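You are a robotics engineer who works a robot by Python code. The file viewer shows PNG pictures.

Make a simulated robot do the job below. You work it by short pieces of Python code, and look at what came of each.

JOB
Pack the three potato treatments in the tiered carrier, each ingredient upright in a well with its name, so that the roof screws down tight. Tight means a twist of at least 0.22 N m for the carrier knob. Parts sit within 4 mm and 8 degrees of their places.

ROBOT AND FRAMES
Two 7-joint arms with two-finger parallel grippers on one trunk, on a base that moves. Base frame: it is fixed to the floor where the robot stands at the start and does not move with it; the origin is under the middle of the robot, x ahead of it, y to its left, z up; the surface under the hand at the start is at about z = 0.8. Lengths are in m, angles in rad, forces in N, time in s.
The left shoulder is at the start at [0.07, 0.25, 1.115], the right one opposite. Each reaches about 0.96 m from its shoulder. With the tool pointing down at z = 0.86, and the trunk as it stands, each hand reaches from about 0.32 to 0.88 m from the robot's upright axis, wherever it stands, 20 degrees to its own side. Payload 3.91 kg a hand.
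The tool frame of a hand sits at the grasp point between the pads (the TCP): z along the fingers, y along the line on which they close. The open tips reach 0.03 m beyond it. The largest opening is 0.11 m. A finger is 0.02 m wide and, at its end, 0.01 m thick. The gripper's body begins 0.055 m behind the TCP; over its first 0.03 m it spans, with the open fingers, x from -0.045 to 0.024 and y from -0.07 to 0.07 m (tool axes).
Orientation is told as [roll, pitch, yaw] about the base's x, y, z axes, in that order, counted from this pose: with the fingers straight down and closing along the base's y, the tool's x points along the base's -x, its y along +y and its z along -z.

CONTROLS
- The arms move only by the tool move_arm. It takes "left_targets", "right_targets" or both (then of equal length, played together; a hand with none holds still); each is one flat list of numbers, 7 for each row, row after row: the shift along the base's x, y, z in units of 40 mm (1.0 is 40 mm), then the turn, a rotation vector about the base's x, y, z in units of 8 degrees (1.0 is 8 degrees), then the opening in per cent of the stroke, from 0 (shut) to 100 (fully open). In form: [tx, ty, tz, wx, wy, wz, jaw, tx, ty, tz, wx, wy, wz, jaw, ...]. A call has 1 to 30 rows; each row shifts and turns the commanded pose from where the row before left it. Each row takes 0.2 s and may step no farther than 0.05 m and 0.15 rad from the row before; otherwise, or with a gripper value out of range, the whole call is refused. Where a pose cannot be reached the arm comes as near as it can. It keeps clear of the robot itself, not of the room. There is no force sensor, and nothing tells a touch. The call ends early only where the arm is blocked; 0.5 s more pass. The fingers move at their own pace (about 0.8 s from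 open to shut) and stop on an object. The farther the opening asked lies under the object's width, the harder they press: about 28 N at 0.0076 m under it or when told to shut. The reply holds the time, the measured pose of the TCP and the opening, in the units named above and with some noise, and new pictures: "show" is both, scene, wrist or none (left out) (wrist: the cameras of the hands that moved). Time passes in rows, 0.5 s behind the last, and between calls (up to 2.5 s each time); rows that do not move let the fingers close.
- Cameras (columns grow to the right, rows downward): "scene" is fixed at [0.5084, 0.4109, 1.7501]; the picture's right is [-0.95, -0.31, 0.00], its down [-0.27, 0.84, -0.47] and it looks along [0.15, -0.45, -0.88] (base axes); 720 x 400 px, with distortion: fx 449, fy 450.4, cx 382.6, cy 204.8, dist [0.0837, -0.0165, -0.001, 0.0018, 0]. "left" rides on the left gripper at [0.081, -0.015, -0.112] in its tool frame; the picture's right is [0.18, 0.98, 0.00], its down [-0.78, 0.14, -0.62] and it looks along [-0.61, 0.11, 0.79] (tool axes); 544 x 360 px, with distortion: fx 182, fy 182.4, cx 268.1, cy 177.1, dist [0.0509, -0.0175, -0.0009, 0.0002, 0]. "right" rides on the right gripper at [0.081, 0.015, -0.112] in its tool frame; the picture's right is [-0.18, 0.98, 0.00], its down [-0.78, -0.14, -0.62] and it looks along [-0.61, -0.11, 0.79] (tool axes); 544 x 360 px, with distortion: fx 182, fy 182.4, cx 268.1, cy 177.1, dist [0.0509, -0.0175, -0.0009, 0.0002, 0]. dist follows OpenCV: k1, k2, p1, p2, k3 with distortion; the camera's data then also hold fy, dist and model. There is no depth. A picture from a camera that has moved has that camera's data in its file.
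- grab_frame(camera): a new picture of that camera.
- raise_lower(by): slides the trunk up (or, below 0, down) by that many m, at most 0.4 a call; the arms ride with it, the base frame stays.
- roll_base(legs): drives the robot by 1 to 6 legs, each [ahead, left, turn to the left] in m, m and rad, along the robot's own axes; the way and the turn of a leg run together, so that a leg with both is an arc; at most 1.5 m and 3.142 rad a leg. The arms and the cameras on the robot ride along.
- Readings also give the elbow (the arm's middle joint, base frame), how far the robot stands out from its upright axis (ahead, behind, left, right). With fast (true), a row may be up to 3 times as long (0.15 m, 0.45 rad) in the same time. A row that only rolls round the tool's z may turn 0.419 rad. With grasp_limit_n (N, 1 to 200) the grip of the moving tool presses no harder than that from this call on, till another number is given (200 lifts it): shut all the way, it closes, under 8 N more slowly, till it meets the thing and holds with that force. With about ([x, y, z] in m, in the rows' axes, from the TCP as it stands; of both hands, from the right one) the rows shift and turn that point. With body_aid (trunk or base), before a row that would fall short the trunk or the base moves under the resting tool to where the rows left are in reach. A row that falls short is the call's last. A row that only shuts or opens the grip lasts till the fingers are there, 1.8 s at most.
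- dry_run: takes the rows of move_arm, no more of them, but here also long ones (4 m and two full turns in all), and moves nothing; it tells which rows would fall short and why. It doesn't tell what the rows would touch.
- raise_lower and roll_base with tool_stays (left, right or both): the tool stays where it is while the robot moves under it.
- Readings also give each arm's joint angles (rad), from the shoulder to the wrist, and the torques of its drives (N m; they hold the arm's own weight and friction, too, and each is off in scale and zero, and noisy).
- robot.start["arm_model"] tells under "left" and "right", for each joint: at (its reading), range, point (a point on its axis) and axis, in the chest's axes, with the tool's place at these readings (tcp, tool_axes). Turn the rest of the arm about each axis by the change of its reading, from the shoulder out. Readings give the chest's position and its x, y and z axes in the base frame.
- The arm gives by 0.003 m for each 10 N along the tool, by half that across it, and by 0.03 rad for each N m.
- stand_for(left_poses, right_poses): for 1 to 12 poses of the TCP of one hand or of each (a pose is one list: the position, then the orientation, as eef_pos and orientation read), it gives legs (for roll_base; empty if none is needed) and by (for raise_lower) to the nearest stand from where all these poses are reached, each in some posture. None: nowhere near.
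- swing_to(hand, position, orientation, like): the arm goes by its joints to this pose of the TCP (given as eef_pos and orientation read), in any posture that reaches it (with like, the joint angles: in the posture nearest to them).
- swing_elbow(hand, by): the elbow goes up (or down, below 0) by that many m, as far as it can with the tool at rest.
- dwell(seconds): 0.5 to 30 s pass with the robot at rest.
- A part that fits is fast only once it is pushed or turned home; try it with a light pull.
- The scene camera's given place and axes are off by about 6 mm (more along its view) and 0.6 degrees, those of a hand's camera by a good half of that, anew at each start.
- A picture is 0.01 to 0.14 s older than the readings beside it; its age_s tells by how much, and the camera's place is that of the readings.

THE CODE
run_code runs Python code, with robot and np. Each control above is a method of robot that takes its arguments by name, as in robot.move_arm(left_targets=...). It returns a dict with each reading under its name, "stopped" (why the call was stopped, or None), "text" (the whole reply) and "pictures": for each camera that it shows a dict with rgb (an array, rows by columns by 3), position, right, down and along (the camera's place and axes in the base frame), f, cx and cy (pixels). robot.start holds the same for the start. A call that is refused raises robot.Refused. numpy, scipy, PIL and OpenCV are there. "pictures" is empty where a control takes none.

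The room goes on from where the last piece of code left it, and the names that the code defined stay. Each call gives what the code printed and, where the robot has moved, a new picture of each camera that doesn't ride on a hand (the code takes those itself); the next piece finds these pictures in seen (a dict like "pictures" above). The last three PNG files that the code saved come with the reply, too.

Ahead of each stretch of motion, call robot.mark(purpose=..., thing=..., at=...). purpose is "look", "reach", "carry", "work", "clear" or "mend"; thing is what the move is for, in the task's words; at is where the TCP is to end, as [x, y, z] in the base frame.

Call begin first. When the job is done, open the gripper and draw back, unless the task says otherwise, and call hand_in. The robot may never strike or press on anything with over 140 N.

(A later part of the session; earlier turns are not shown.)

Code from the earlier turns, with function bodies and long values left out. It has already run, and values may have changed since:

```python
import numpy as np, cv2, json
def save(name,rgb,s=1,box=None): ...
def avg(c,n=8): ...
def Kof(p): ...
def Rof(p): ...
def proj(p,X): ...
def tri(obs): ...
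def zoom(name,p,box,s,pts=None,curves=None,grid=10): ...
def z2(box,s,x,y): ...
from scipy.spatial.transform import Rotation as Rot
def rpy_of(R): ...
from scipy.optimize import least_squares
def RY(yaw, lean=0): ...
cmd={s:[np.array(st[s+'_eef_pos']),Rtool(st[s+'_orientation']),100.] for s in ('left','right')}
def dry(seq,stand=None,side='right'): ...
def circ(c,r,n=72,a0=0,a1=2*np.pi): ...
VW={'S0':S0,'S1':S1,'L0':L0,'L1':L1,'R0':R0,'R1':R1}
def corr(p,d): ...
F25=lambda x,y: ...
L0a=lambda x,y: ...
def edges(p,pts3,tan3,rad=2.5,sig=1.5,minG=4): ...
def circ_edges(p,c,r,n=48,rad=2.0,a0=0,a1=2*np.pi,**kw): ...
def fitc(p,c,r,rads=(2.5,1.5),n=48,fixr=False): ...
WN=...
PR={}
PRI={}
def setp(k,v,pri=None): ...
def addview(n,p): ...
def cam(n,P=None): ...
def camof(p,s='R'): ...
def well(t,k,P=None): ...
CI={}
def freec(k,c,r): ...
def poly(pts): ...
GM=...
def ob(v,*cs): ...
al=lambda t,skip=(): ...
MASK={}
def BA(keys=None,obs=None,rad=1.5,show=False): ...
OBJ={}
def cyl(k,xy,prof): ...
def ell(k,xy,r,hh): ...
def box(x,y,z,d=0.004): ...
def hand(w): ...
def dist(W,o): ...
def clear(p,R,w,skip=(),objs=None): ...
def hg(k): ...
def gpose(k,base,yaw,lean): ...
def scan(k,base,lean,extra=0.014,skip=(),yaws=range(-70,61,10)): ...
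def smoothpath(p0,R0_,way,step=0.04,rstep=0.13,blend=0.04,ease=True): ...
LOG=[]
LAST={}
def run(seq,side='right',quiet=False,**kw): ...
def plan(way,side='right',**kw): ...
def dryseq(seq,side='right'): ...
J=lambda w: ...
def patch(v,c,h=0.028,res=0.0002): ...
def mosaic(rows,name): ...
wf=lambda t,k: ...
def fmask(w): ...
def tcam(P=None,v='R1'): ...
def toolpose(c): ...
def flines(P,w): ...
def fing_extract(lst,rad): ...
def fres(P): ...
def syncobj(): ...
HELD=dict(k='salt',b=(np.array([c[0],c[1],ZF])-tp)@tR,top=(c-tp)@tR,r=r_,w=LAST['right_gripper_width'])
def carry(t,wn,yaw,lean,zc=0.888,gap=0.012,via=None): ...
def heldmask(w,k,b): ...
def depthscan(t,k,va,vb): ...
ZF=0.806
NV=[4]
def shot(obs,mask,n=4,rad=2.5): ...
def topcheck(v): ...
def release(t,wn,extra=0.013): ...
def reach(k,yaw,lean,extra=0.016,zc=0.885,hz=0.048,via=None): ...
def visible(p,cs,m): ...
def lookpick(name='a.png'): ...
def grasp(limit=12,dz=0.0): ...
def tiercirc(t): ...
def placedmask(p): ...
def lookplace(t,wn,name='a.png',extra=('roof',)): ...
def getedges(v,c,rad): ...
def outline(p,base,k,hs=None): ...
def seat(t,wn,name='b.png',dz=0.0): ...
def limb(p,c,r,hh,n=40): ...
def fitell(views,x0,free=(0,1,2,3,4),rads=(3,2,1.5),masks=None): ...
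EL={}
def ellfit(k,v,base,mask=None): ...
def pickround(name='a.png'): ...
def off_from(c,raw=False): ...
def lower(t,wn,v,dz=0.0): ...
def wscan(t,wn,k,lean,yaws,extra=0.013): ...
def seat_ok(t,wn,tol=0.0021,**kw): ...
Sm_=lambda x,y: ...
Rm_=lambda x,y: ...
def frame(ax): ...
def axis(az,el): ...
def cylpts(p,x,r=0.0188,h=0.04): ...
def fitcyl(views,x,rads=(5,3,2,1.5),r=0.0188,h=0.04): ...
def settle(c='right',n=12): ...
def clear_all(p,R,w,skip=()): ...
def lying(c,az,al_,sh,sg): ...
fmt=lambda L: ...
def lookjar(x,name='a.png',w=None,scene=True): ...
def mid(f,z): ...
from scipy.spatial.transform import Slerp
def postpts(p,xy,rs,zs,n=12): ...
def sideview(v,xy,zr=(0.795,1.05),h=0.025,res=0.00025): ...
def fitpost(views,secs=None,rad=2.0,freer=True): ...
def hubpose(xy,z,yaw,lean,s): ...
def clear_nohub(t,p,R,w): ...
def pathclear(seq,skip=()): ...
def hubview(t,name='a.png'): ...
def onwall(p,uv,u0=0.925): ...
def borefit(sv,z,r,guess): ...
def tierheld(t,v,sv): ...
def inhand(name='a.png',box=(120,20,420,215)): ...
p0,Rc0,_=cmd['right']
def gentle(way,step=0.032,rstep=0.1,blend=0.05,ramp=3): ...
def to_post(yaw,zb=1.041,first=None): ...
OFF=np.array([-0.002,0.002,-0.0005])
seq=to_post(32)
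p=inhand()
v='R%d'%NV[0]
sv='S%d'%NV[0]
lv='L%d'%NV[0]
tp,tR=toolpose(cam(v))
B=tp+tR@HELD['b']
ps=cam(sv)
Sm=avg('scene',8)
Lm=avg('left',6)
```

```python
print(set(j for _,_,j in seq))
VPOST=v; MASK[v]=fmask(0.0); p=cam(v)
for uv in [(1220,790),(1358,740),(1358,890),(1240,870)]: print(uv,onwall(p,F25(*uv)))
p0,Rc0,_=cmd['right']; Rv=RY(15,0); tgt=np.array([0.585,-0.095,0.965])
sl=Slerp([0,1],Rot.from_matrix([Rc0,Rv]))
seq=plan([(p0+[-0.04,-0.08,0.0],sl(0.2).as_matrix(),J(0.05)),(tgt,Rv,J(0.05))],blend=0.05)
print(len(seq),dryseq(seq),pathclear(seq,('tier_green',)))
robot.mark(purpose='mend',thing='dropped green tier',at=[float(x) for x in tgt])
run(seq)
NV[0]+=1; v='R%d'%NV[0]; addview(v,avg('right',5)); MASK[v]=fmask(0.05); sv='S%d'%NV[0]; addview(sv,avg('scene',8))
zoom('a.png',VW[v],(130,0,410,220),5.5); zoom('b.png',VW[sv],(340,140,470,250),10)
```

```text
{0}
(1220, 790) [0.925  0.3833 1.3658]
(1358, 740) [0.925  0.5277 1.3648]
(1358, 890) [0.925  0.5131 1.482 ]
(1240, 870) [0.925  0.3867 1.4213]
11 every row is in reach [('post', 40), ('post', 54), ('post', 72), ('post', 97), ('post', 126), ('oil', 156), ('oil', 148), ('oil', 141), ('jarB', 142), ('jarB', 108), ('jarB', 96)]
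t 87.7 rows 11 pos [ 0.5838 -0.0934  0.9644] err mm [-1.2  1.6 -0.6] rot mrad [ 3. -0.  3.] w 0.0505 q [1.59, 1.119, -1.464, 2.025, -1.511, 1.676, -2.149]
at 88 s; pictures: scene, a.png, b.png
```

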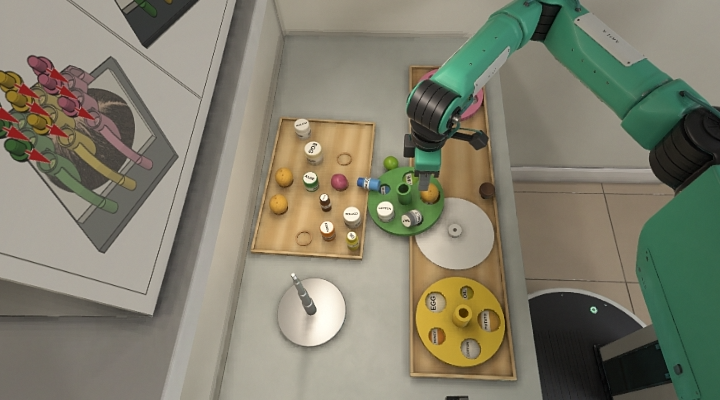

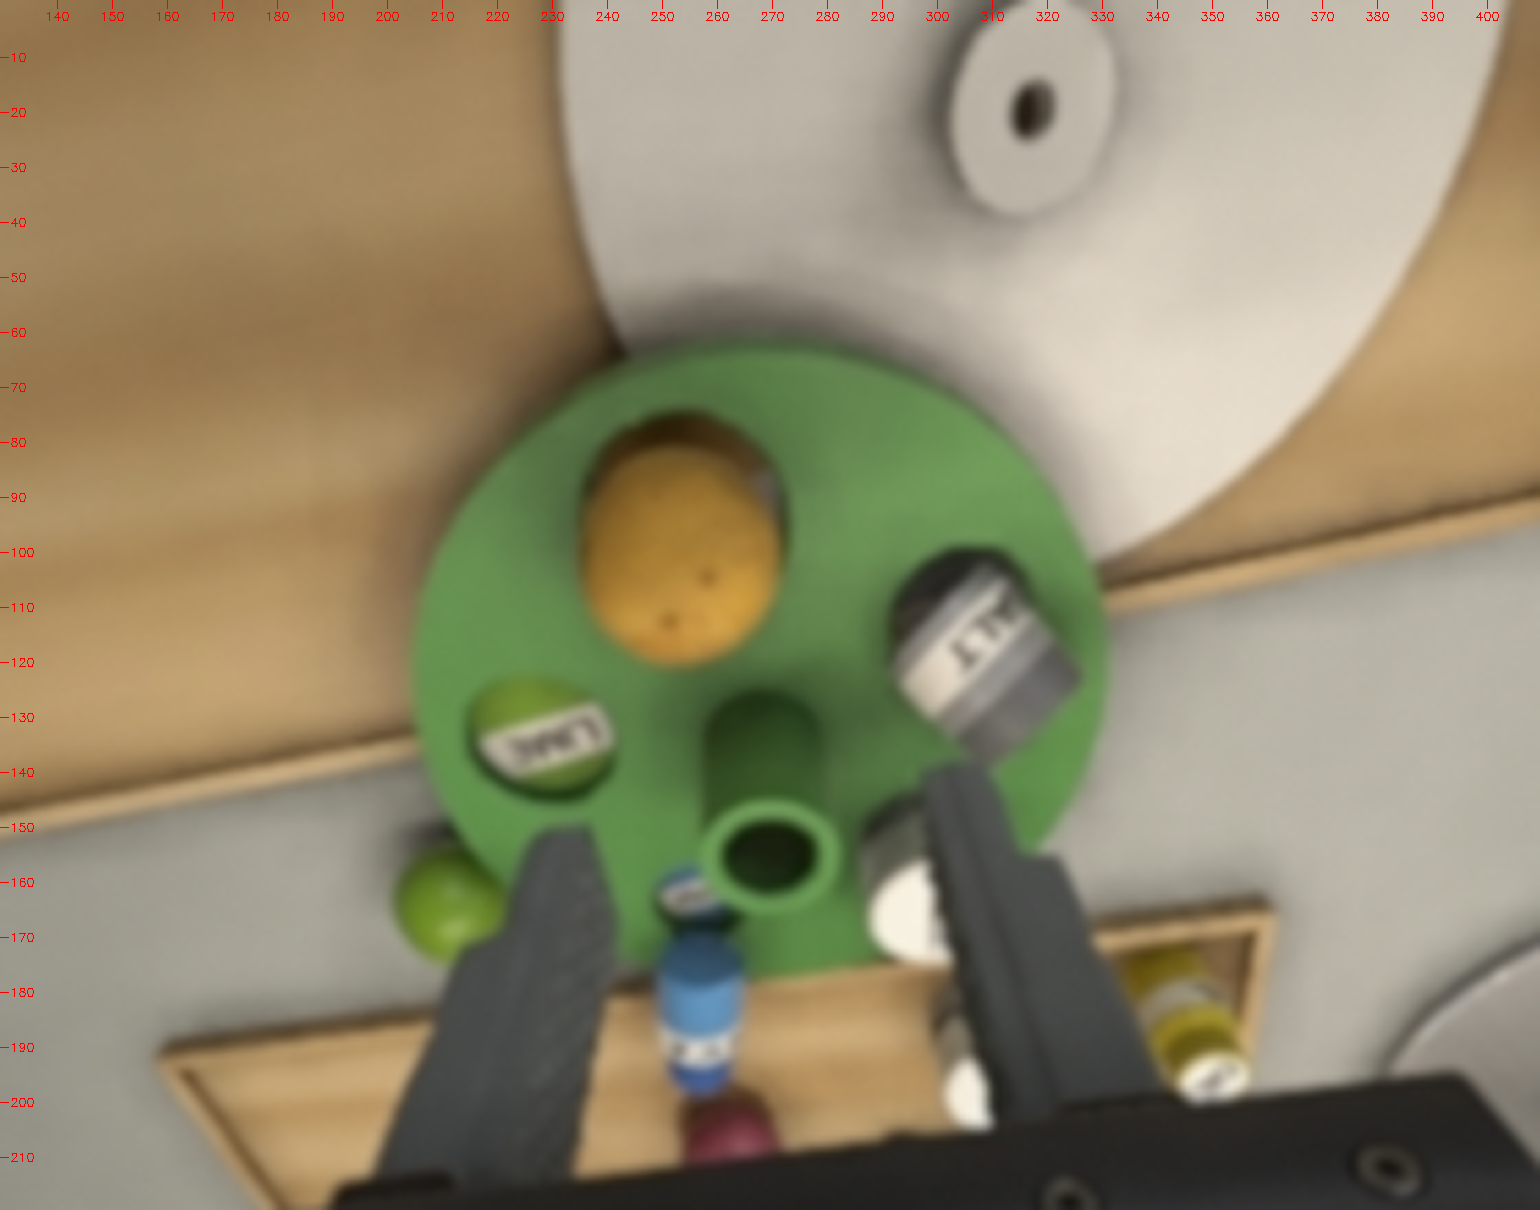

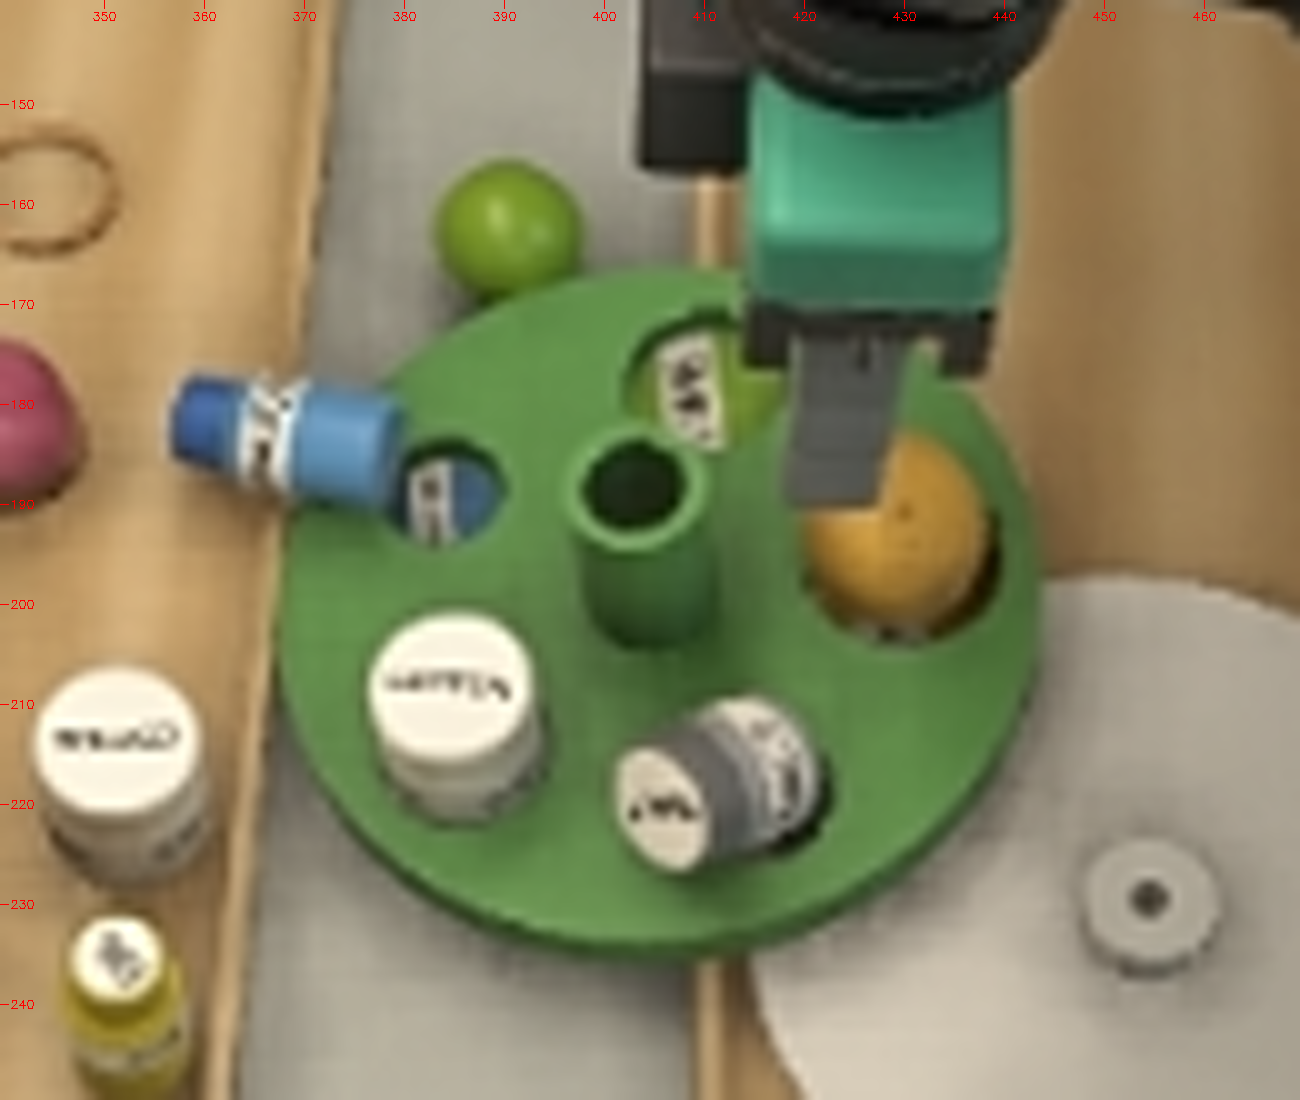

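```python
VD,SD=v,sv
p=cam(v); m=MASK[v].copy(); cv2.circle(m,(268,120),70,1,-1); MASK[v]=m
o=[(v,c) for c in ('roof','roofhole','oil','plate')]; BA(keys=['v'+v],obs=o,rad=2.5); BA(keys=['v'+v],obs=o,rad=1.5); MASK[v]=fmask(0.05); p=cam(v); print(PR['v'+v])
A_=lambda x,y:z2((130,0),5.5,x,y); B_=lambda x,y:z2((340,140),10,x,y); ps=cam(sv)
pts={'hub':((769,857),(633,486)),'limewell':((542,739),(708,385)),'lime':((452,908),(509,229)),'pot':((679,555),(895,527)),'wbase':((702,958),(385,450)),'wcap':((703,1080),(185,420))}
T_={}
for k,(a,b) in pts.items(): T_[k],e=tri([(p,A_(*a)),(ps,B_(*b))]); print(k,T_[k],e)
def tierR(x): return Rot.from_rotvec([x[3],x[4],0]).as_matrix()@Rot.from_euler('z',x[5]).as_matrix()
def tiercircs(t,x,names):
    R=tierR(x); out=[]
    for nme in names:
        if nme=='rim': c,r,n=[0,0,.0125],.09,120
        elif nme=='bore': c,r,n=[0,0,.061],PR['bore_'+t][0],24
        elif nme.startswith('top_'):
            k,wn=nme[4:].split(':'); a=WN[t].index(wn)*2*np.pi/5; c,r,n=[.059*np.cos(a),.059*np.sin(a),PR[k][2]-ZF+.004],PR[k][3],24
        else: a=WN[t].index(nme)*2*np.pi/5; c,r,n=[.059*np.cos(a),.059*np.sin(a),.0125],PR['wr_'+nme][0],30
        a=np.linspace(0,2*np.pi,n,endpoint=False)
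        out.append((circ(c,r,n)@R.T+x[:3],np.c_[-np.sin(a),np.cos(a),0*a]@R.T))
    return np.vstack([o[0] for o in out]),np.vstack([o[1] for o in out])
def fitmodel(fn,x,views,rads=(4,2.5,1.5),scale=None,prior=None):
    x=np.array(x,float)
    for rad in rads:
        E=[]
        for v in views:
            p=cam(v); X,T=fn(p,x,v); e,k=edges(p,X,T,rad if v[0]!='S' else max(1.3,rad*0.6),sig=2.5)
            m=MASK.get(v,GM.get(v[0]))
            if m is not None and len(k): ok=m[np.round(e[:,1]).astype(int),np.round(e[:,0]).astype(int)]==0; e=e[ok];k=k[ok]
            if len(k)<4: continue
            t=proj(p,X[k]+1e-4*T[k])-proj(p,X[k]); t/=np.linalg.norm(t,axis=1,keepdims=True); E.append((v,p,k,e,np.c_[-t[:,1],t[:,0]],len(X)))
        def f(y):
            out=[]
            for v,p,k,e,n,m in E:
                X=fn(p,y,v)[0]; out.append(((proj(p,X[k])-e)*n).sum(1) if len(X)==m else np.full(len(k),5.))
            if prior is not None: out.append((y-prior[0])/prior[1]*0.4)
            return np.concatenate(out)
        s=least_squares(f,x,loss='cauchy',f_scale=0.4,x_scale=scale or [.001]*3+[.02]*(len(x)-3)); x=s.x
    return x,round(float(np.median(np.abs(s.fun))),2)
a0=np.arctan2(*(T_['limewell']-T_['hub'])[[1,0]])-2*np.pi/5
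x0=np.r_[T_['hub']-[0.006,0.002,0.061],-0.03,0.09,a0+0.08]
nm={v:['rim','bore','lime'],sv:['rim','bore','lime','water','top_jarB:sugar']}
xt,e=fitmodel(lambda p,x,v:tiercircs('green',x,nm[v]),x0,[v,sv]); print(xt[:3],np.degrees(xt[3:]),e)
allc=['rim','bore','lime','water','salt','potato','top_jarB:sugar']
zoom('a.png',p,(190,50,350,210),8,curves=[proj(p,tiercircs('green',xt,allc)[0])]); zoom('b.png',ps,(345,150,455,245),11,curves=[proj(ps,tiercircs('green',xt,allc)[0])])
```

```text
median px 0.241
median px 0.216
[-0.     -0.0003  0.0001 -0.0001  0.0001 -0.0003]
hub [ 0.6232 -0.0891  0.8723] [array([ 0., -0.]), array([-0., -0.])]
limewell [ 0.6211 -0.1496  0.8239] [array([ 0.1, -0.2]), array([-0.1, -0.1])]
lime [ 0.6812 -0.1802  0.8195] [array([ 0.2, -0.2]), array([-0. , -0.2])]
pot [ 0.5662 -0.1141  0.8434] [array([-0. ,  0.1]), array([0., 0.])]
wbase [ 0.6873 -0.1039  0.8295] [array([-0.3,  0.3]), array([0.1, 0.3])]
wcap [ 0.737  -0.0993  0.8289] [array([ 0.6, -0.6]), array([-0.2, -0.6])]
[ 0.6154 -0.0914  0.8121] [  -2.3668    7.255  -157.644 ] 0.2
at 88 s; pictures: a.png, b.png
```

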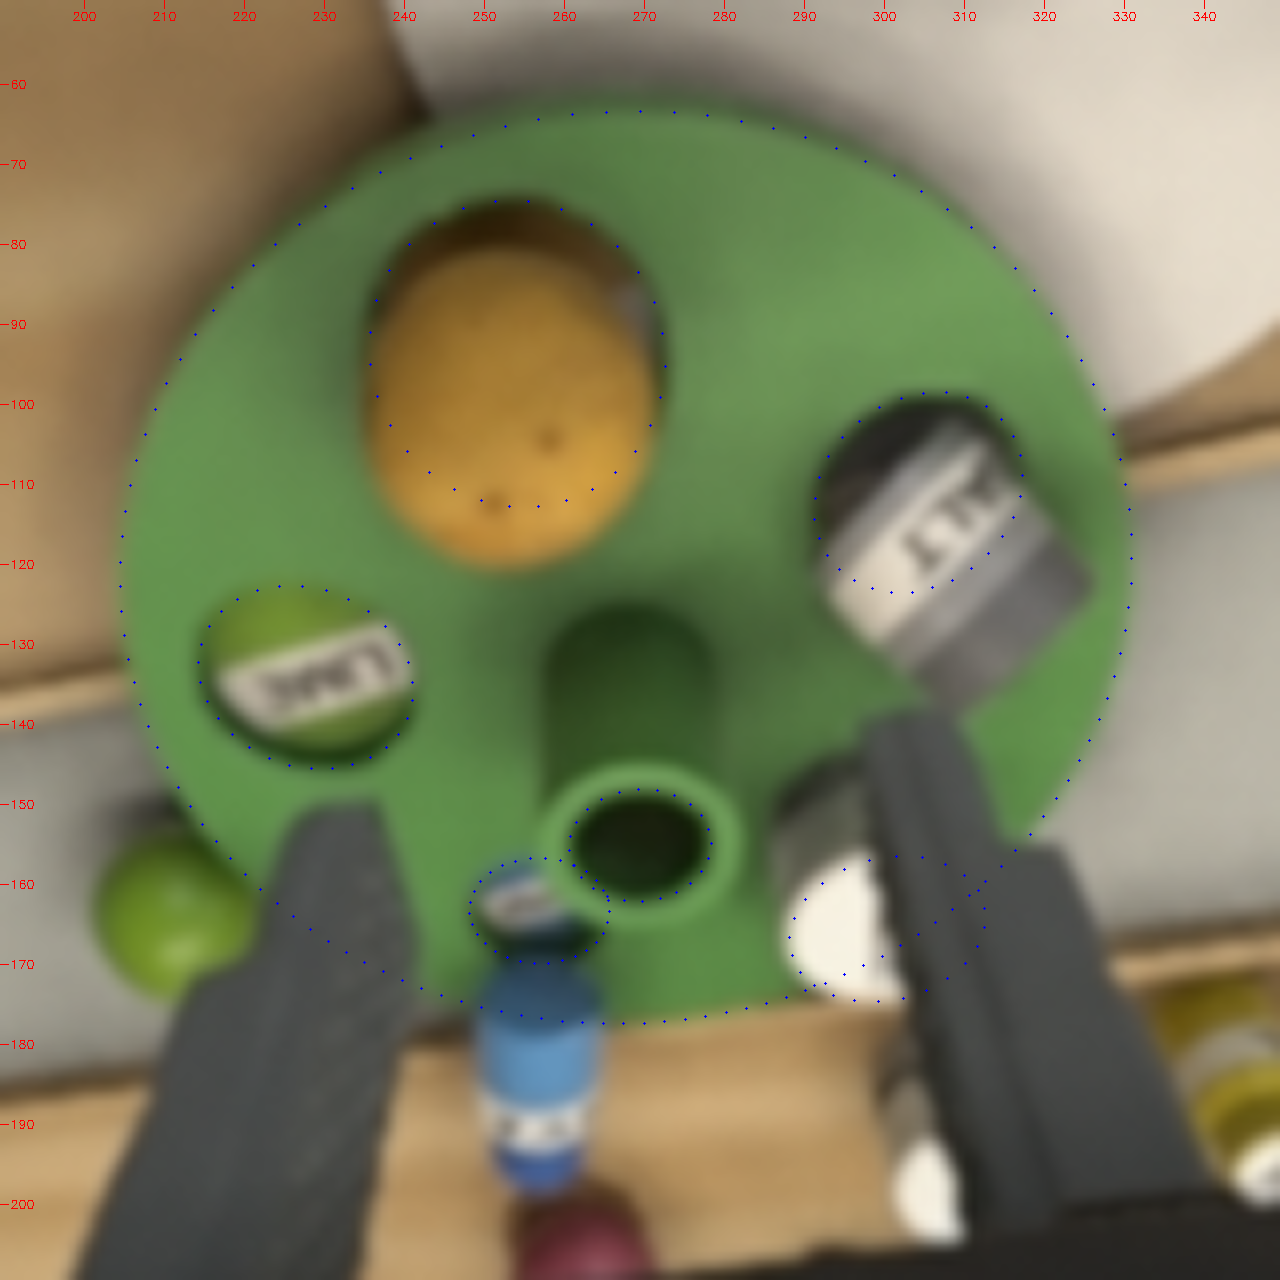

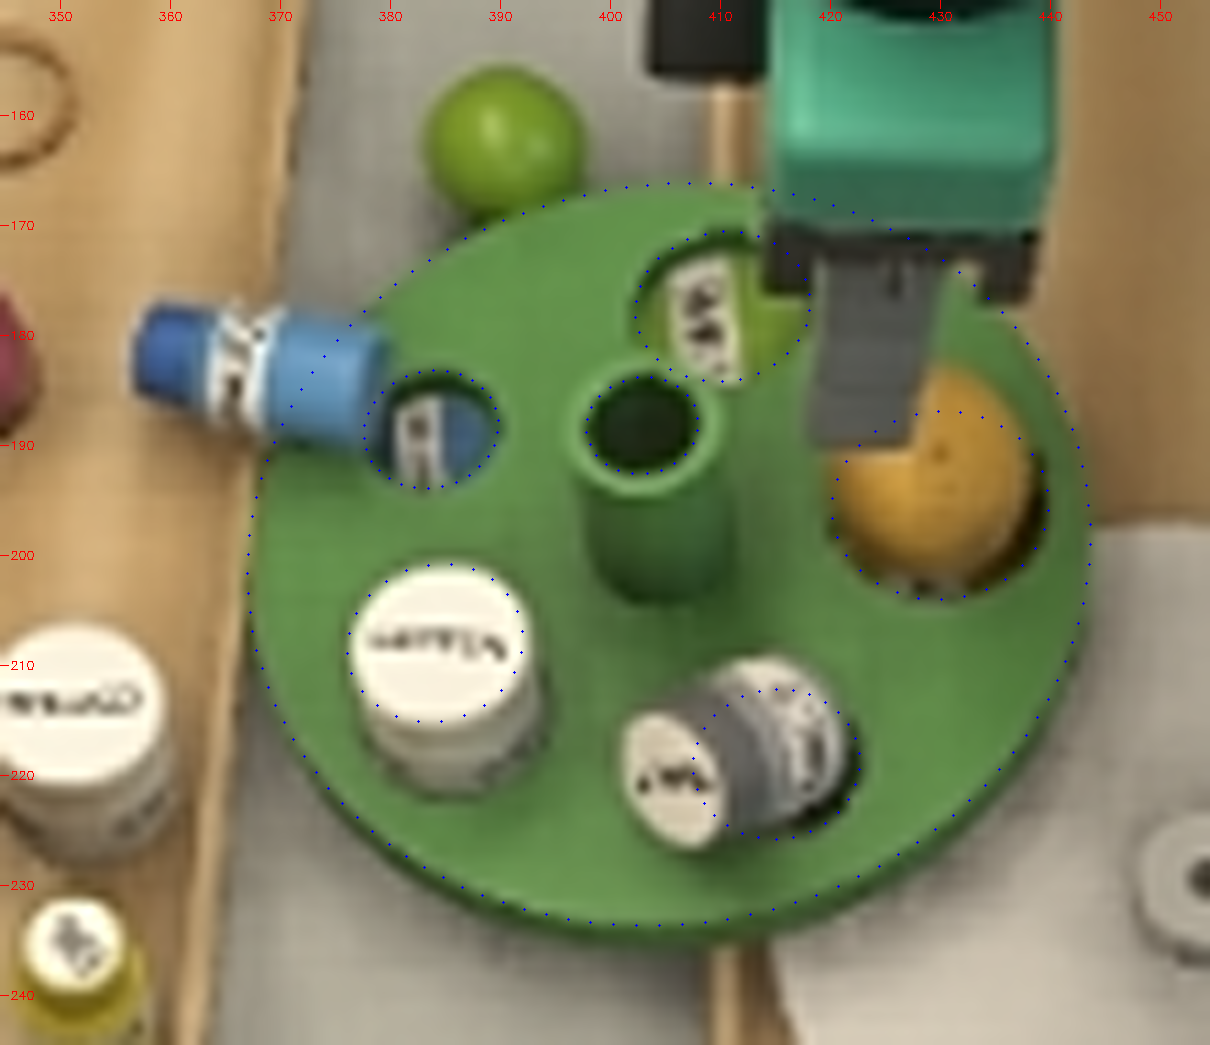

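```python
def revpts(p,x,segs,ends):
    """x: base centre, az, el of the axis (base -> lid)"""
    ax=axis(x[3],x[4]); c=x[:3]; X=[];T=[]
    d=p['position']-c; dp=d-ax*(d@ax); D=np.linalg.norm(dp); dp/=D; s=np.cross(ax,dp)
    for h0,h1,r in segs:
        ca=r/D; sa=np.sqrt(1-ca*ca)
        for sg in (-1,1):
            for t in np.linspace(h0,h1,max(3,int((h1-h0)/0.003))): X.append(c+ax*t+r*(ca*dp+sg*sa*s)); T.append(ax)
    for h,r,sgn in ends:
        facing=(p['position']-(c+ax*h))@ax*sgn>0
        for a in (np.linspace(0,2*np.pi,18,endpoint=False) if facing else np.linspace(-1.2,1.2,18)):
            X.append(c+ax*h+r*(np.cos(a)*dp+np.sin(a)*s)); T.append(-np.sin(a)*dp+np.cos(a)*s)
    return np.array(X),np.array(T)
WAT=lambda p,x,v:revpts(p,x,[(0.003,0.033,.013),(0.041,0.05,.0098)],[(0,.0128,-1),(0.0516,.0098,1)])
SAL=lambda p,x,v:revpts(p,x,[(0.010,0.034,.016)],[(0.036,.0158,1),(0,.0158,-1)])
xw,e=fitmodel(WAT,np.r_[T_['wbase'],0.09,-0.1],[VD,SD],rads=(3,2,1.5)); print('water',xw[:3],np.degrees(xw[3:]),e)
Rt_=tierR(xt); NT=Rt_[:,2]
def twell(wn,h=0.004): a=WN['green'].index(wn)*2*np.pi/5; return xt[:3]+Rt_@[.059*np.cos(a),.059*np.sin(a),h]
print('salt well',twell('salt'),'water well',twell('water'),'lime well',twell('lime'))
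lid,e=tri([(cam(VD),A_(1030,722)),(cam(SD),B_(662,808))]); print(lid,e)
a_=axis(np.radians(55),np.radians(35))
xs,e=fitmodel(SAL,np.r_[lid-0.036*a_,np.radians(55),np.radians(35)],[VD,SD],rads=(4,3,2,1.5)); print('salt',xs[:3],np.degrees(xs[3:]),e)
xl,e=fitell([VD,SD],np.r_[T_['lime'],EL['lime'][3:]],free=(0,1,2)); print('lime',xl,e)
for v_,nme,box_,s_ in ((VD,'a.png',(190,85,340,210),8),(SD,'b.png',(345,150,435,235),12)):
    p=cam(v_); zoom(nme,p,box_,s_,curves=[proj(p,WAT(p,xw,0)[0]),proj(p,SAL(p,xs,0)[0]),proj(p,limb(p,xl[:3],*xl[3:])[0])])
```

```text
water [ 0.6866 -0.1038  0.8296] [ 2.6566 -4.6013] 0.3
salt well [ 0.5779 -0.0463  0.819 ] water well [ 0.6728 -0.1053  0.8094] lime well [ 0.6205 -0.1501  0.8179]
[ 0.5966 -0.0275  0.8446] [array([ 0.1, -0.2]), array([-0.1, -0.1])]
salt [ 0.5795 -0.0528  0.8294] [55.9771 24.175 ] 0.31
lime [ 0.6812 -0.1796  0.8178  0.0179  0.019 ] 0.20804425604473825
at 88 s; pictures: a.png, b.png
```

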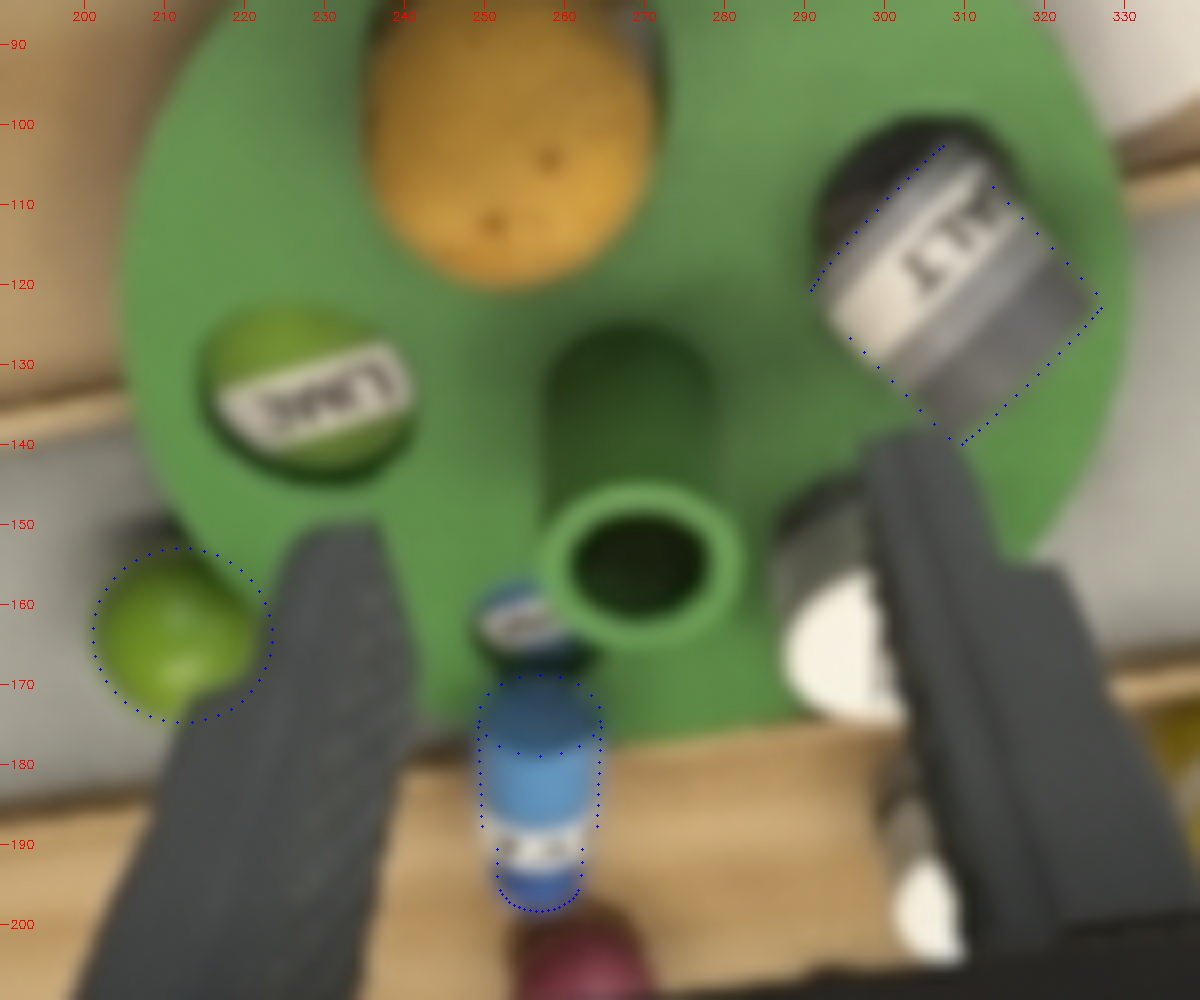

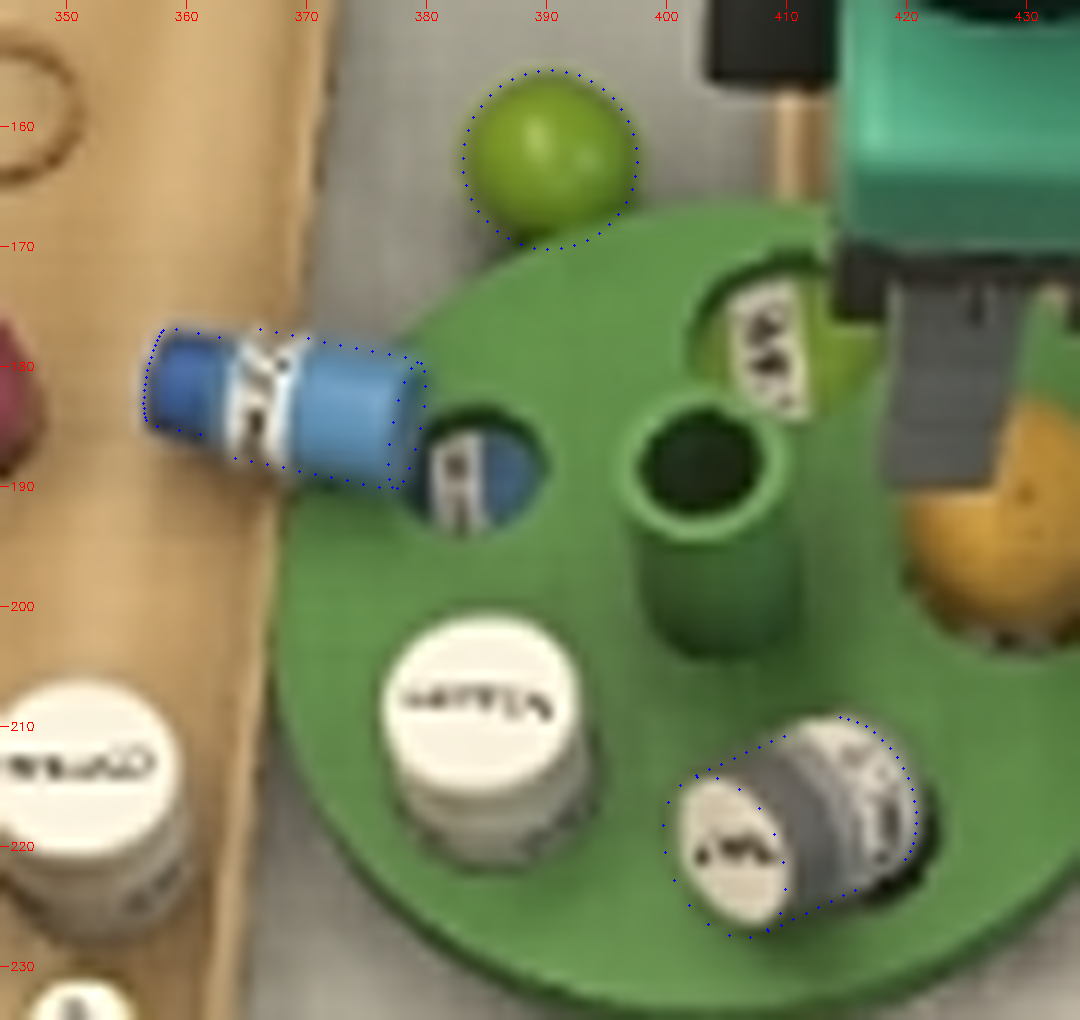

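```python
_dist=dist
def dist(W,o):
    if 'R' in o: W=(W-o['p'])@o['R']+o['p']
    return _dist(W,o)
def Rax(a): e1=np.cross([0,1,0],a); e1/=np.linalg.norm(e1); return np.c_[e1,np.cross(a,e1),a]
SAL=lambda p,x,v:revpts(p,x,[(0.010,0.032,.016)],[(0.0345,.0158,1),(0,.0158,-1)])
xs,e=fitmodel(SAL,xs,[VD,SD],rads=(2,1.5)); print('salt',xs[:3],np.degrees(xs[3:]),e)
OBJ['tier_green'].update(p=xt[:3].copy(),R=Rt_); OBJ['tier_green']['prof']=[(0,.0125,.09),(0,.061,.0165)]
OBJ['jarB'].update(p=twell('sugar'),R=Rt_); OBJ['pot3'].update(p=T_['pot']-[0,0,.0215]); OBJ['lime'].update(p=xl[:3]-[0,0,.0175]); OBJ['lime'].pop('placed')
OBJ['water'].update(p=xw[:3].copy(),R=Rax(axis(*xw[3:]))); OBJ['salt'].update(p=xs[:3].copy(),R=Rax(axis(*xs[3:]))); OBJ['salt']['prof']=[(0,.035,.016)]
def rel_pose(base,up,h,beta,fwd_az,sg):
    """tool gripping a rod (base, up) at height h; tool z is beta deg from the rod's down direction, towards fwd_az (horizontal hint, deg)"""
    f=axis(np.radians(fwd_az),0); y=np.cross([0,0,1.],f); y-=up*(y@up); y/=np.linalg.norm(y); ff=np.cross(y,up); b=np.radians(beta)
    z=-up*np.cos(b)+ff*np.sin(b); R=np.c_[np.cross(y,z),y,z]
    return base+up*h-sg*z,R
aw=axis(*xw[3:])
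for beta in (45,50,55):
    g,R=rel_pose(xw[:3],aw,0.028,beta,np.degrees(xw[3]),0.025); print('water grasp',beta,np.degrees(rpy_of(R)),fmt(clear_all(g,R,0.038,('water',))), dry([(g+[0,0,.06],R),(g,R)]))
for yaw in (-100,-90,-80,-70,-14,30,40,50):
    g,R=rel_pose(twell('water'),NT,0.028,48,yaw,0.025); print('place',yaw,fmt(clear_all(g,R,0.035,('water',))),dry([(g+[0,0,.06],R),(g,R)])[:60])
as_=axis(*xs[3:])
for beta in (30,40,50,60):
    g,R=rel_pose(xs[:3],as_,0.024,beta,np.degrees(xs[4-1]),0.024); print('salt grasp',beta,np.degrees(rpy_of(R)),fmt(clear_all(g,R,0.042,('salt',))), dry([(g+[0,0,.06],R),(g,R)])[:60])
    for yaw in (-60,-30,0,30,56):
        g,R=rel_pose(twell('salt'),NT,0.024,beta,yaw,0.024); print('    place',yaw,fmt(clear_all(g,R,0.042,('salt',))))
```

```text
salt [ 0.5792 -0.053   0.8311] [56.8164 21.8283] 0.32
water grasp 45 [ 0.     49.6013  2.6566] [('brown', 2.0), ('tier_green', 10.4), ('onion', 13.0)] every row is in reach
water grasp 50 [ 0.     44.6013  2.6566] [('brown', 8.6), ('tier_green', 10.8), ('onion', 17.5)] every row is in reach
water grasp 55 [-0.     39.6013  2.6566] [('tier_green', 11.2), ('brown', 15.2), ('onion', 21.8)] every row is in reach
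place -100 [('oil', -8.3), ('honey', 0.7), ('jarB', 7.9)] every row is in reach
place -90 [('oil', -8.2), ('tier_green', 8.4), ('jarB', 11.4)] every row is in reach
place -80 [('oil', -1.5), ('tier_green', 5.1), ('jarB', 13.9)] every row is in reach
place -70 [('tier_green', 0.1), ('cotton', 16.6), ('jarB', 17.4)] every row is in reach
place -14 [('tier_green', 4.0), ('jarB', 7.2), ('pot3', 27.1)] every row is in reach
place 30 [('tier_green', -7.0), ('jarB', 22.5), ('pot3', 24.6)] every row is in reach
place 40 [('tier_green', -1.6), ('pot3', 21.0), ('jarB', 21.2)] every row is in reach
place 50 [('tier_green', 3.8), ('pot3', 21.0), ('jarB', 21.5)] every row is in reach
salt grasp 30 [ 0.     38.1717 56.8164] [('jarB', -0.2), ('tier_green', 1.8), ('roof', 17.2)] every row is in reach
    place -60 [('tier_green', 5.3), ('jarB', 17.7), ('pot3', 22.2)]
    place -30 [('tier_green', 5.3), ('pot3', 15.9), ('roof', 22.1)]
    place 0 [('tier_green', 5.3), ('pot3', 14.3), ('roof', 20.5)]
    place 30 [('tier_green', 5.3), ('pot3', 13.2), ('roof', 22.0)]
    place 56 [('tier_green', 4.4), ('jarB', 20.4), ('roof', 23.0)]
salt grasp 40 [ 0.     28.1717 56.8164] [('jarB', 2.8), ('tier_green', 2.9), ('roof', 18.0)] every row is in reach
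    place -60 [('tier_green', 4.5), ('jarB', 17.8), ('pot3', 22.3)]
    place -30 [('tier_green', 4.5), ('pot3', 16.1), ('roof', 21.9)]
    place 0 [('tier_green', 4.5), ('pot3', 13.3), ('roof', 19.6)]
    place 30 [('tier_green', 4.5), ('pot3', 8.9), ('roof', 20.9)]
    place 56 [('tier_green', 4.4), ('pot3', 18.0), ('jarB', 20.5)]
salt grasp 50 [ 0.     18.1717 56.8164] [('tier_green', 4.3), ('jarB', 6.2), ('roof', 19.3)] every row is in reach
    place -60 [('tier_green', 4.0), ('tier_yellow', 17.4), ('jarB', 18.0)]
    place -30 [('tier_green', 4.0), ('pot3', 16.3), ('roof', 21.6)]
    place 0 [('tier_green', 4.0), ('pot3', 12.9), ('roof', 19.2)]
    place 30 [('tier_green', 4.0), ('pot3', 4.1), ('roof', 20.2)]
    place 56 [('tier_green', 4.0), ('pot3', 9.8), ('knob', 16.9)]
salt grasp 60 [-0.      8.1717 56.8164] [('tier_green', 5.9), ('jarB', 8.3), ('roof', 20.9)] every row is in reach
    place -60 [('tier_yellow', -5.9), ('tier_green', 3.8), ('jarB', 18.5)]
    place -30 [('tier_yellow', -1.7), ('tier_green', 3.8), ('roof', 13.0)]
    place 0 [('tier_green', 3.8), ('pot3', 12.6), ('roof', 13.0)]
    place 30 [('pot3', -0.2), ('tier_green', 3.8), ('roof', 15.2)]
    place 56 [('knob', -6.9), ('pot3', 0.5), ('tier_green', 3.8)]
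at 88 s; pictures: scene
```

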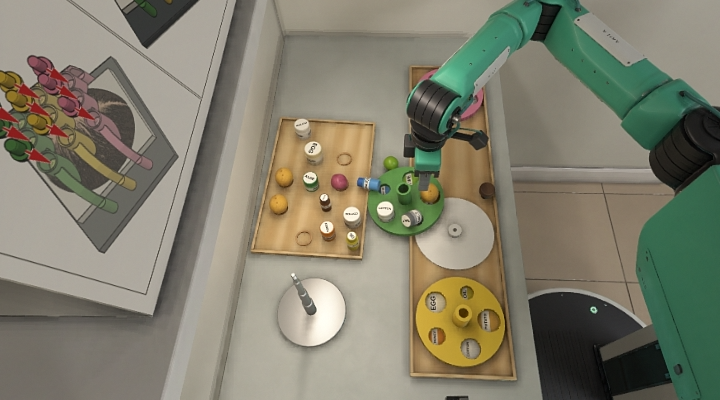

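```python
BW=52; gw,Rw_=rel_pose(xw[:3],aw,0.028,BW,np.degrees(xw[3]),0.025)
for yaw in (55,60,65,70):
    g,R=rel_pose(twell('water'),NT,0.028,BW,yaw,0.025); m_=Rot.from_matrix([Rw_,R]).mean().as_matrix()
    print('place',yaw,fmt(clear_all(g,R,0.035,('water',))),dry([(gw+[0,0,.05],Rw_),(gw,Rw_),(gw+[0,0,.07],Rw_),((gw+g)/2+[0,0,0.08],m_),(g+[0,0,.06],R),(g,R)])[:200])
OFF=np.array([-0.002,0.002,0.0])
p0,Rc0,_=cmd['right']; hov=gw+[0,0,0.04]-OFF; sl=Slerp([0,1],Rot.from_matrix([Rc0,Rw_])); j=J(0.040)
seq=plan([(hov+[-0.015,0,0.035],sl(0.85).as_matrix(),j),(hov,Rw_,j)],blend=0.025); print(len(seq),dryseq(seq),pathclear(seq))
robot.mark(purpose='mend',thing='fallen water bottle',at=[float(x) for x in gw])
run(seq)
def tiershot(names,mask,extra=(),rad=2.5,scene=False):
    """locate the hand camera on the tilted tier and on fixed things"""
    NV[0]+=1; v='R%d'%NV[0]; addview(v,avg('right',4)); MASK[v]=mask
    for rad_ in (rad,1.5):
        p=cam(v); X,T=tiercircs('green',xt,names)
        for c in extra:
            cc,r=CI[c](PR); a=np.linspace(0,2*np.pi,30 if r<0.05 else 100,endpoint=False); X=np.vstack([X,circ(cc,r,len(a))]); T=np.vstack([T,np.c_[-np.sin(a),np.cos(a),0*a]])
        c=(X-p['position'])@Rof(p).T; ok=(c[:,2]>0.02)&(np.hypot(c[:,0],c[:,1])<1.8*c[:,2]); X=X[ok];T=T[ok]
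        e,k=edges(p,X,T,rad_); ok=mask[np.round(e[:,1]).astype(int),np.round(e[:,0]).astype(int)]==0; e=e[ok];k=k[ok]
        t=proj(p,X[k]+1e-4*T[k])-proj(p,X[k]); t/=np.linalg.norm(t,axis=1,keepdims=True); n=np.c_[-t[:,1],t[:,0]]
        def f(y):
            d=((proj(corr(VW[v],PR['R']+y),X[k])-e)*n).sum(1)/0.3
            return np.r_[np.sign(d)*np.sqrt(np.log1p(d*d))*0.4,y/PRI['v'+v][1]]
        s=least_squares(f,PR['v'+v],x_scale=0.001); PR['v'+v]=s.x
    print(v,'n',len(k),PR['v'+v],'off',off_from(cam(v),True)); return v
v=tiershot(['rim','bore','lime','water','top_jarB:sugar'],fmask(0.04),extra=('roof','roofhole','cotton'))
xw2,e=fitmodel(WAT,xw,[VD,SD,v],rads=(2.5,1.5)); print('water',xw2[:3],np.degrees(xw2[3:]),e)
p=cam(v); zoom('a.png',p,(140,40,400,225),5.5,curves=[proj(p,WAT(p,xw2,0)[0]),proj(p,tiercircs('green',xt,allc)[0])])
```

```text
place 55 [('tier_green', 5.9), ('pot3', 16.5), ('jarB', 22.4)] right hand would fall short: row 5, 6 (row 5: joint 7 at its end (1 is at the shoulder); short by 0.009 m and 0.227 rad; another posture of the arm reaches the last pose; with body_aid the robot looks
place 60 [('tier_green', 7.5), ('pot3', 19.8), ('jarB', 23.5)] right hand would fall short: row 5, 6 (row 5: joint 7 at its end (1 is at the shoulder); short by 0.018 m and 0.436 rad; another posture of the arm reaches the last pose; with body_aid the robot looks
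place 65 [('tier_green', 8.5), ('jarB', 24.9), ('lime', 25.4)] right hand would fall short: row 5, 6 (row 5: joint 7 at its end (1 is at the shoulder); short by 0.021 m and 0.559 rad; another posture of the arm reaches the last pose; with body_aid the robot looks
place 70 [('tier_green', 8.5), ('jarB', 26.5), ('lime', 26.9)] right hand would fall short: row 5, 6 (row 5: joint 7 at its end (1 is at the shoulder); short by 0.026 m and 0.698 rad; another posture of the arm reaches the last pose; with body_aid the robot looks
8 every row is in reach [('tier_g', 57), ('tier_g', 50), ('tier_g', 44), ('tier_g', 42), ('tier_g', 46), ('water', 53), ('water', 32), ('water', 22)]
t 89.8 rows 8 pos [ 0.729  -0.1033  0.8874] err mm [-4.4  0.4  1.6] rot mrad [-3. -4.  1.] w 0.0406 q [1.58, 0.637, -1.861, 0.859, -1.012, 2.009, -2.595]
R32 n 235 [-0.0004  0.0006 -0.0006 -0.0004  0.0007 -0.001 ] off [-0.0021  0.0005  0.0017]
water [ 0.6866 -0.1036  0.8295] [ 2.3055 -4.7735] 0.3
at 90 s; pictures: scene, a.png
```

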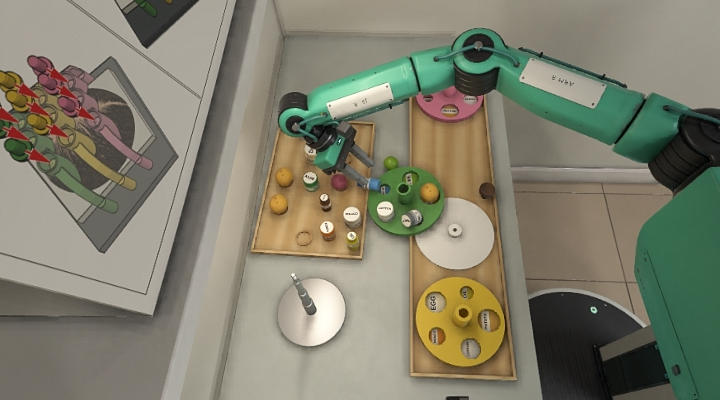

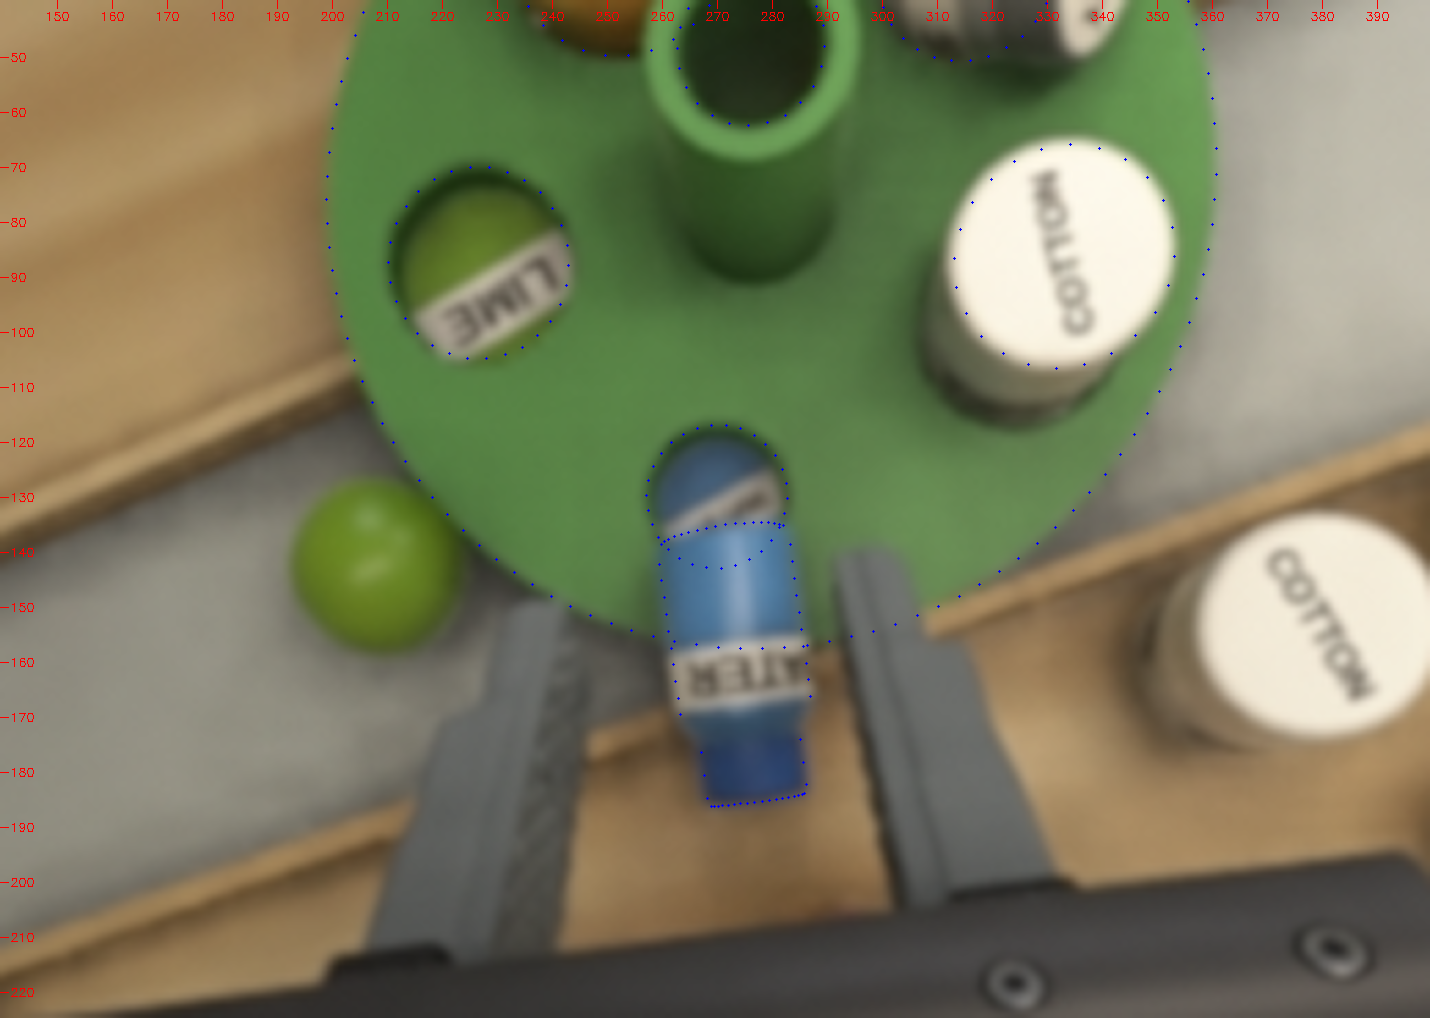

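```python
xw=xw2; aw=axis(*xw[3:])
for beta in (46,49):
  for h in (0.028,0.031):
    g0,R0_=rel_pose(xw[:3],aw,h,beta,np.degrees(xw[3]),0.025); print('grasp',beta,h,fmt(clear_all(g0,R0_,0.038,('water',))))
    for yaw in (-80,-75,-70,-14,45,50,54):
        g,R=rel_pose(twell('water'),NT,h,beta,yaw,0.025); m_=Rot.from_matrix([R0_,R]).mean().as_matrix()
        cl=[clear_all(g+NT*dz,R,w,('water',))[0] for w in (0.026,0.033) for dz in (0,)]
        ok=dry([(g0,R0_),(g0+[0,0,.04],R0_),((g0+g)/2+[0,0,0.055],m_),(g+[0,0,.035],R),(g,R)])
        print('   ',yaw,fmt(cl),ok[:12] if ok.startswith('every') else ok[28:110])
```

```text
grasp 46 0.028 [('brown', 3.0), ('tier_green', 10.4), ('onion', 13.6)]
    -80 [('oil', -1.7), ('oil', -1.7)] every row is
    -75 [('tier_green', 7.3), ('tier_green', 3.8)] every row is
    -70 [('tier_green', 4.6), ('tier_green', 1.1)] every row is
    -14 [('tier_green', 2.5), ('tier_green', 4.6)] every row is
    45 [('tier_green', 5.8), ('tier_green', 2.3)] every row is
    50 [('tier_green', 8.3), ('tier_green', 4.8)] every row is
    54 [('tier_green', 8.8), ('tier_green', 6.5)]  row 4, 5 (row 4: joint 7 at its end (1 is at the shoulder); short by 0.005 m and 
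grasp 46 0.031 [('brown', 2.7), ('onion', 11.5), ('tier_green', 12.5)]
    -80 [('oil', -1.8), ('oil', -1.8)] every row is
    -75 [('tier_green', 7.3), ('tier_green', 3.8)] every row is
    -70 [('tier_green', 4.6), ('tier_green', 1.1)] every row is
    -14 [('tier_green', 4.4), ('tier_green', 6.2)] every row is
    45 [('tier_green', 5.8), ('tier_green', 2.3)] every row is
    50 [('tier_green', 8.3), ('tier_green', 4.8)] every row is
    54 [('tier_green', 10.0), ('tier_green', 6.5)]  row 4, 5 (row 4: joint 7 at its end (1 is at the shoulder); short by 0.005 m and 
grasp 49 0.028 [('brown', 6.9), ('tier_green', 10.6), ('onion', 16.3)]
    -80 [('oil', -1.7), ('oil', -1.7)] every row is
    -75 [('tier_green', 7.3), ('tier_green', 3.8)] every row is
    -70 [('tier_green', 4.6), ('tier_green', 1.1)] every row is
    -14 [('tier_green', 0.2), ('tier_green', 2.7)] every row is
    45 [('tier_green', 5.8), ('tier_green', 2.3)] every row is
    50 [('tier_green', 8.3), ('tier_green', 4.8)] every row is
    54 [('tier_green', 8.7), ('tier_green', 6.5)]  row 4, 5 (row 4: joint 7 at its end (1 is at the shoulder); short by 0.008 m and 
grasp 49 0.031 [('brown', 6.6), ('tier_green', 12.6), ('onion', 14.0)]
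    -80 [('oil', -1.4), ('oil', -1.4)] every row is
    -75 [('tier_green', 7.3), ('tier_green', 3.8)] every row is
    -70 [('tier_green', 4.6), ('tier_green', 1.1)] every row is
    -14 [('tier_green', 1.9), ('tier_green', 4.2)] every row is
    45 [('tier_green', 5.8), ('tier_green', 2.3)] every row is
    50 [('tier_green', 8.3), ('tier_green', 4.8)] every row is
    54 [('tier_green', 10.0), ('tier_green', 6.5)]  row 4, 5 (row 4: joint 7 at its end (1 is at the shoulder); short by 0.008 m and
at 90 s; pictures: scene
```

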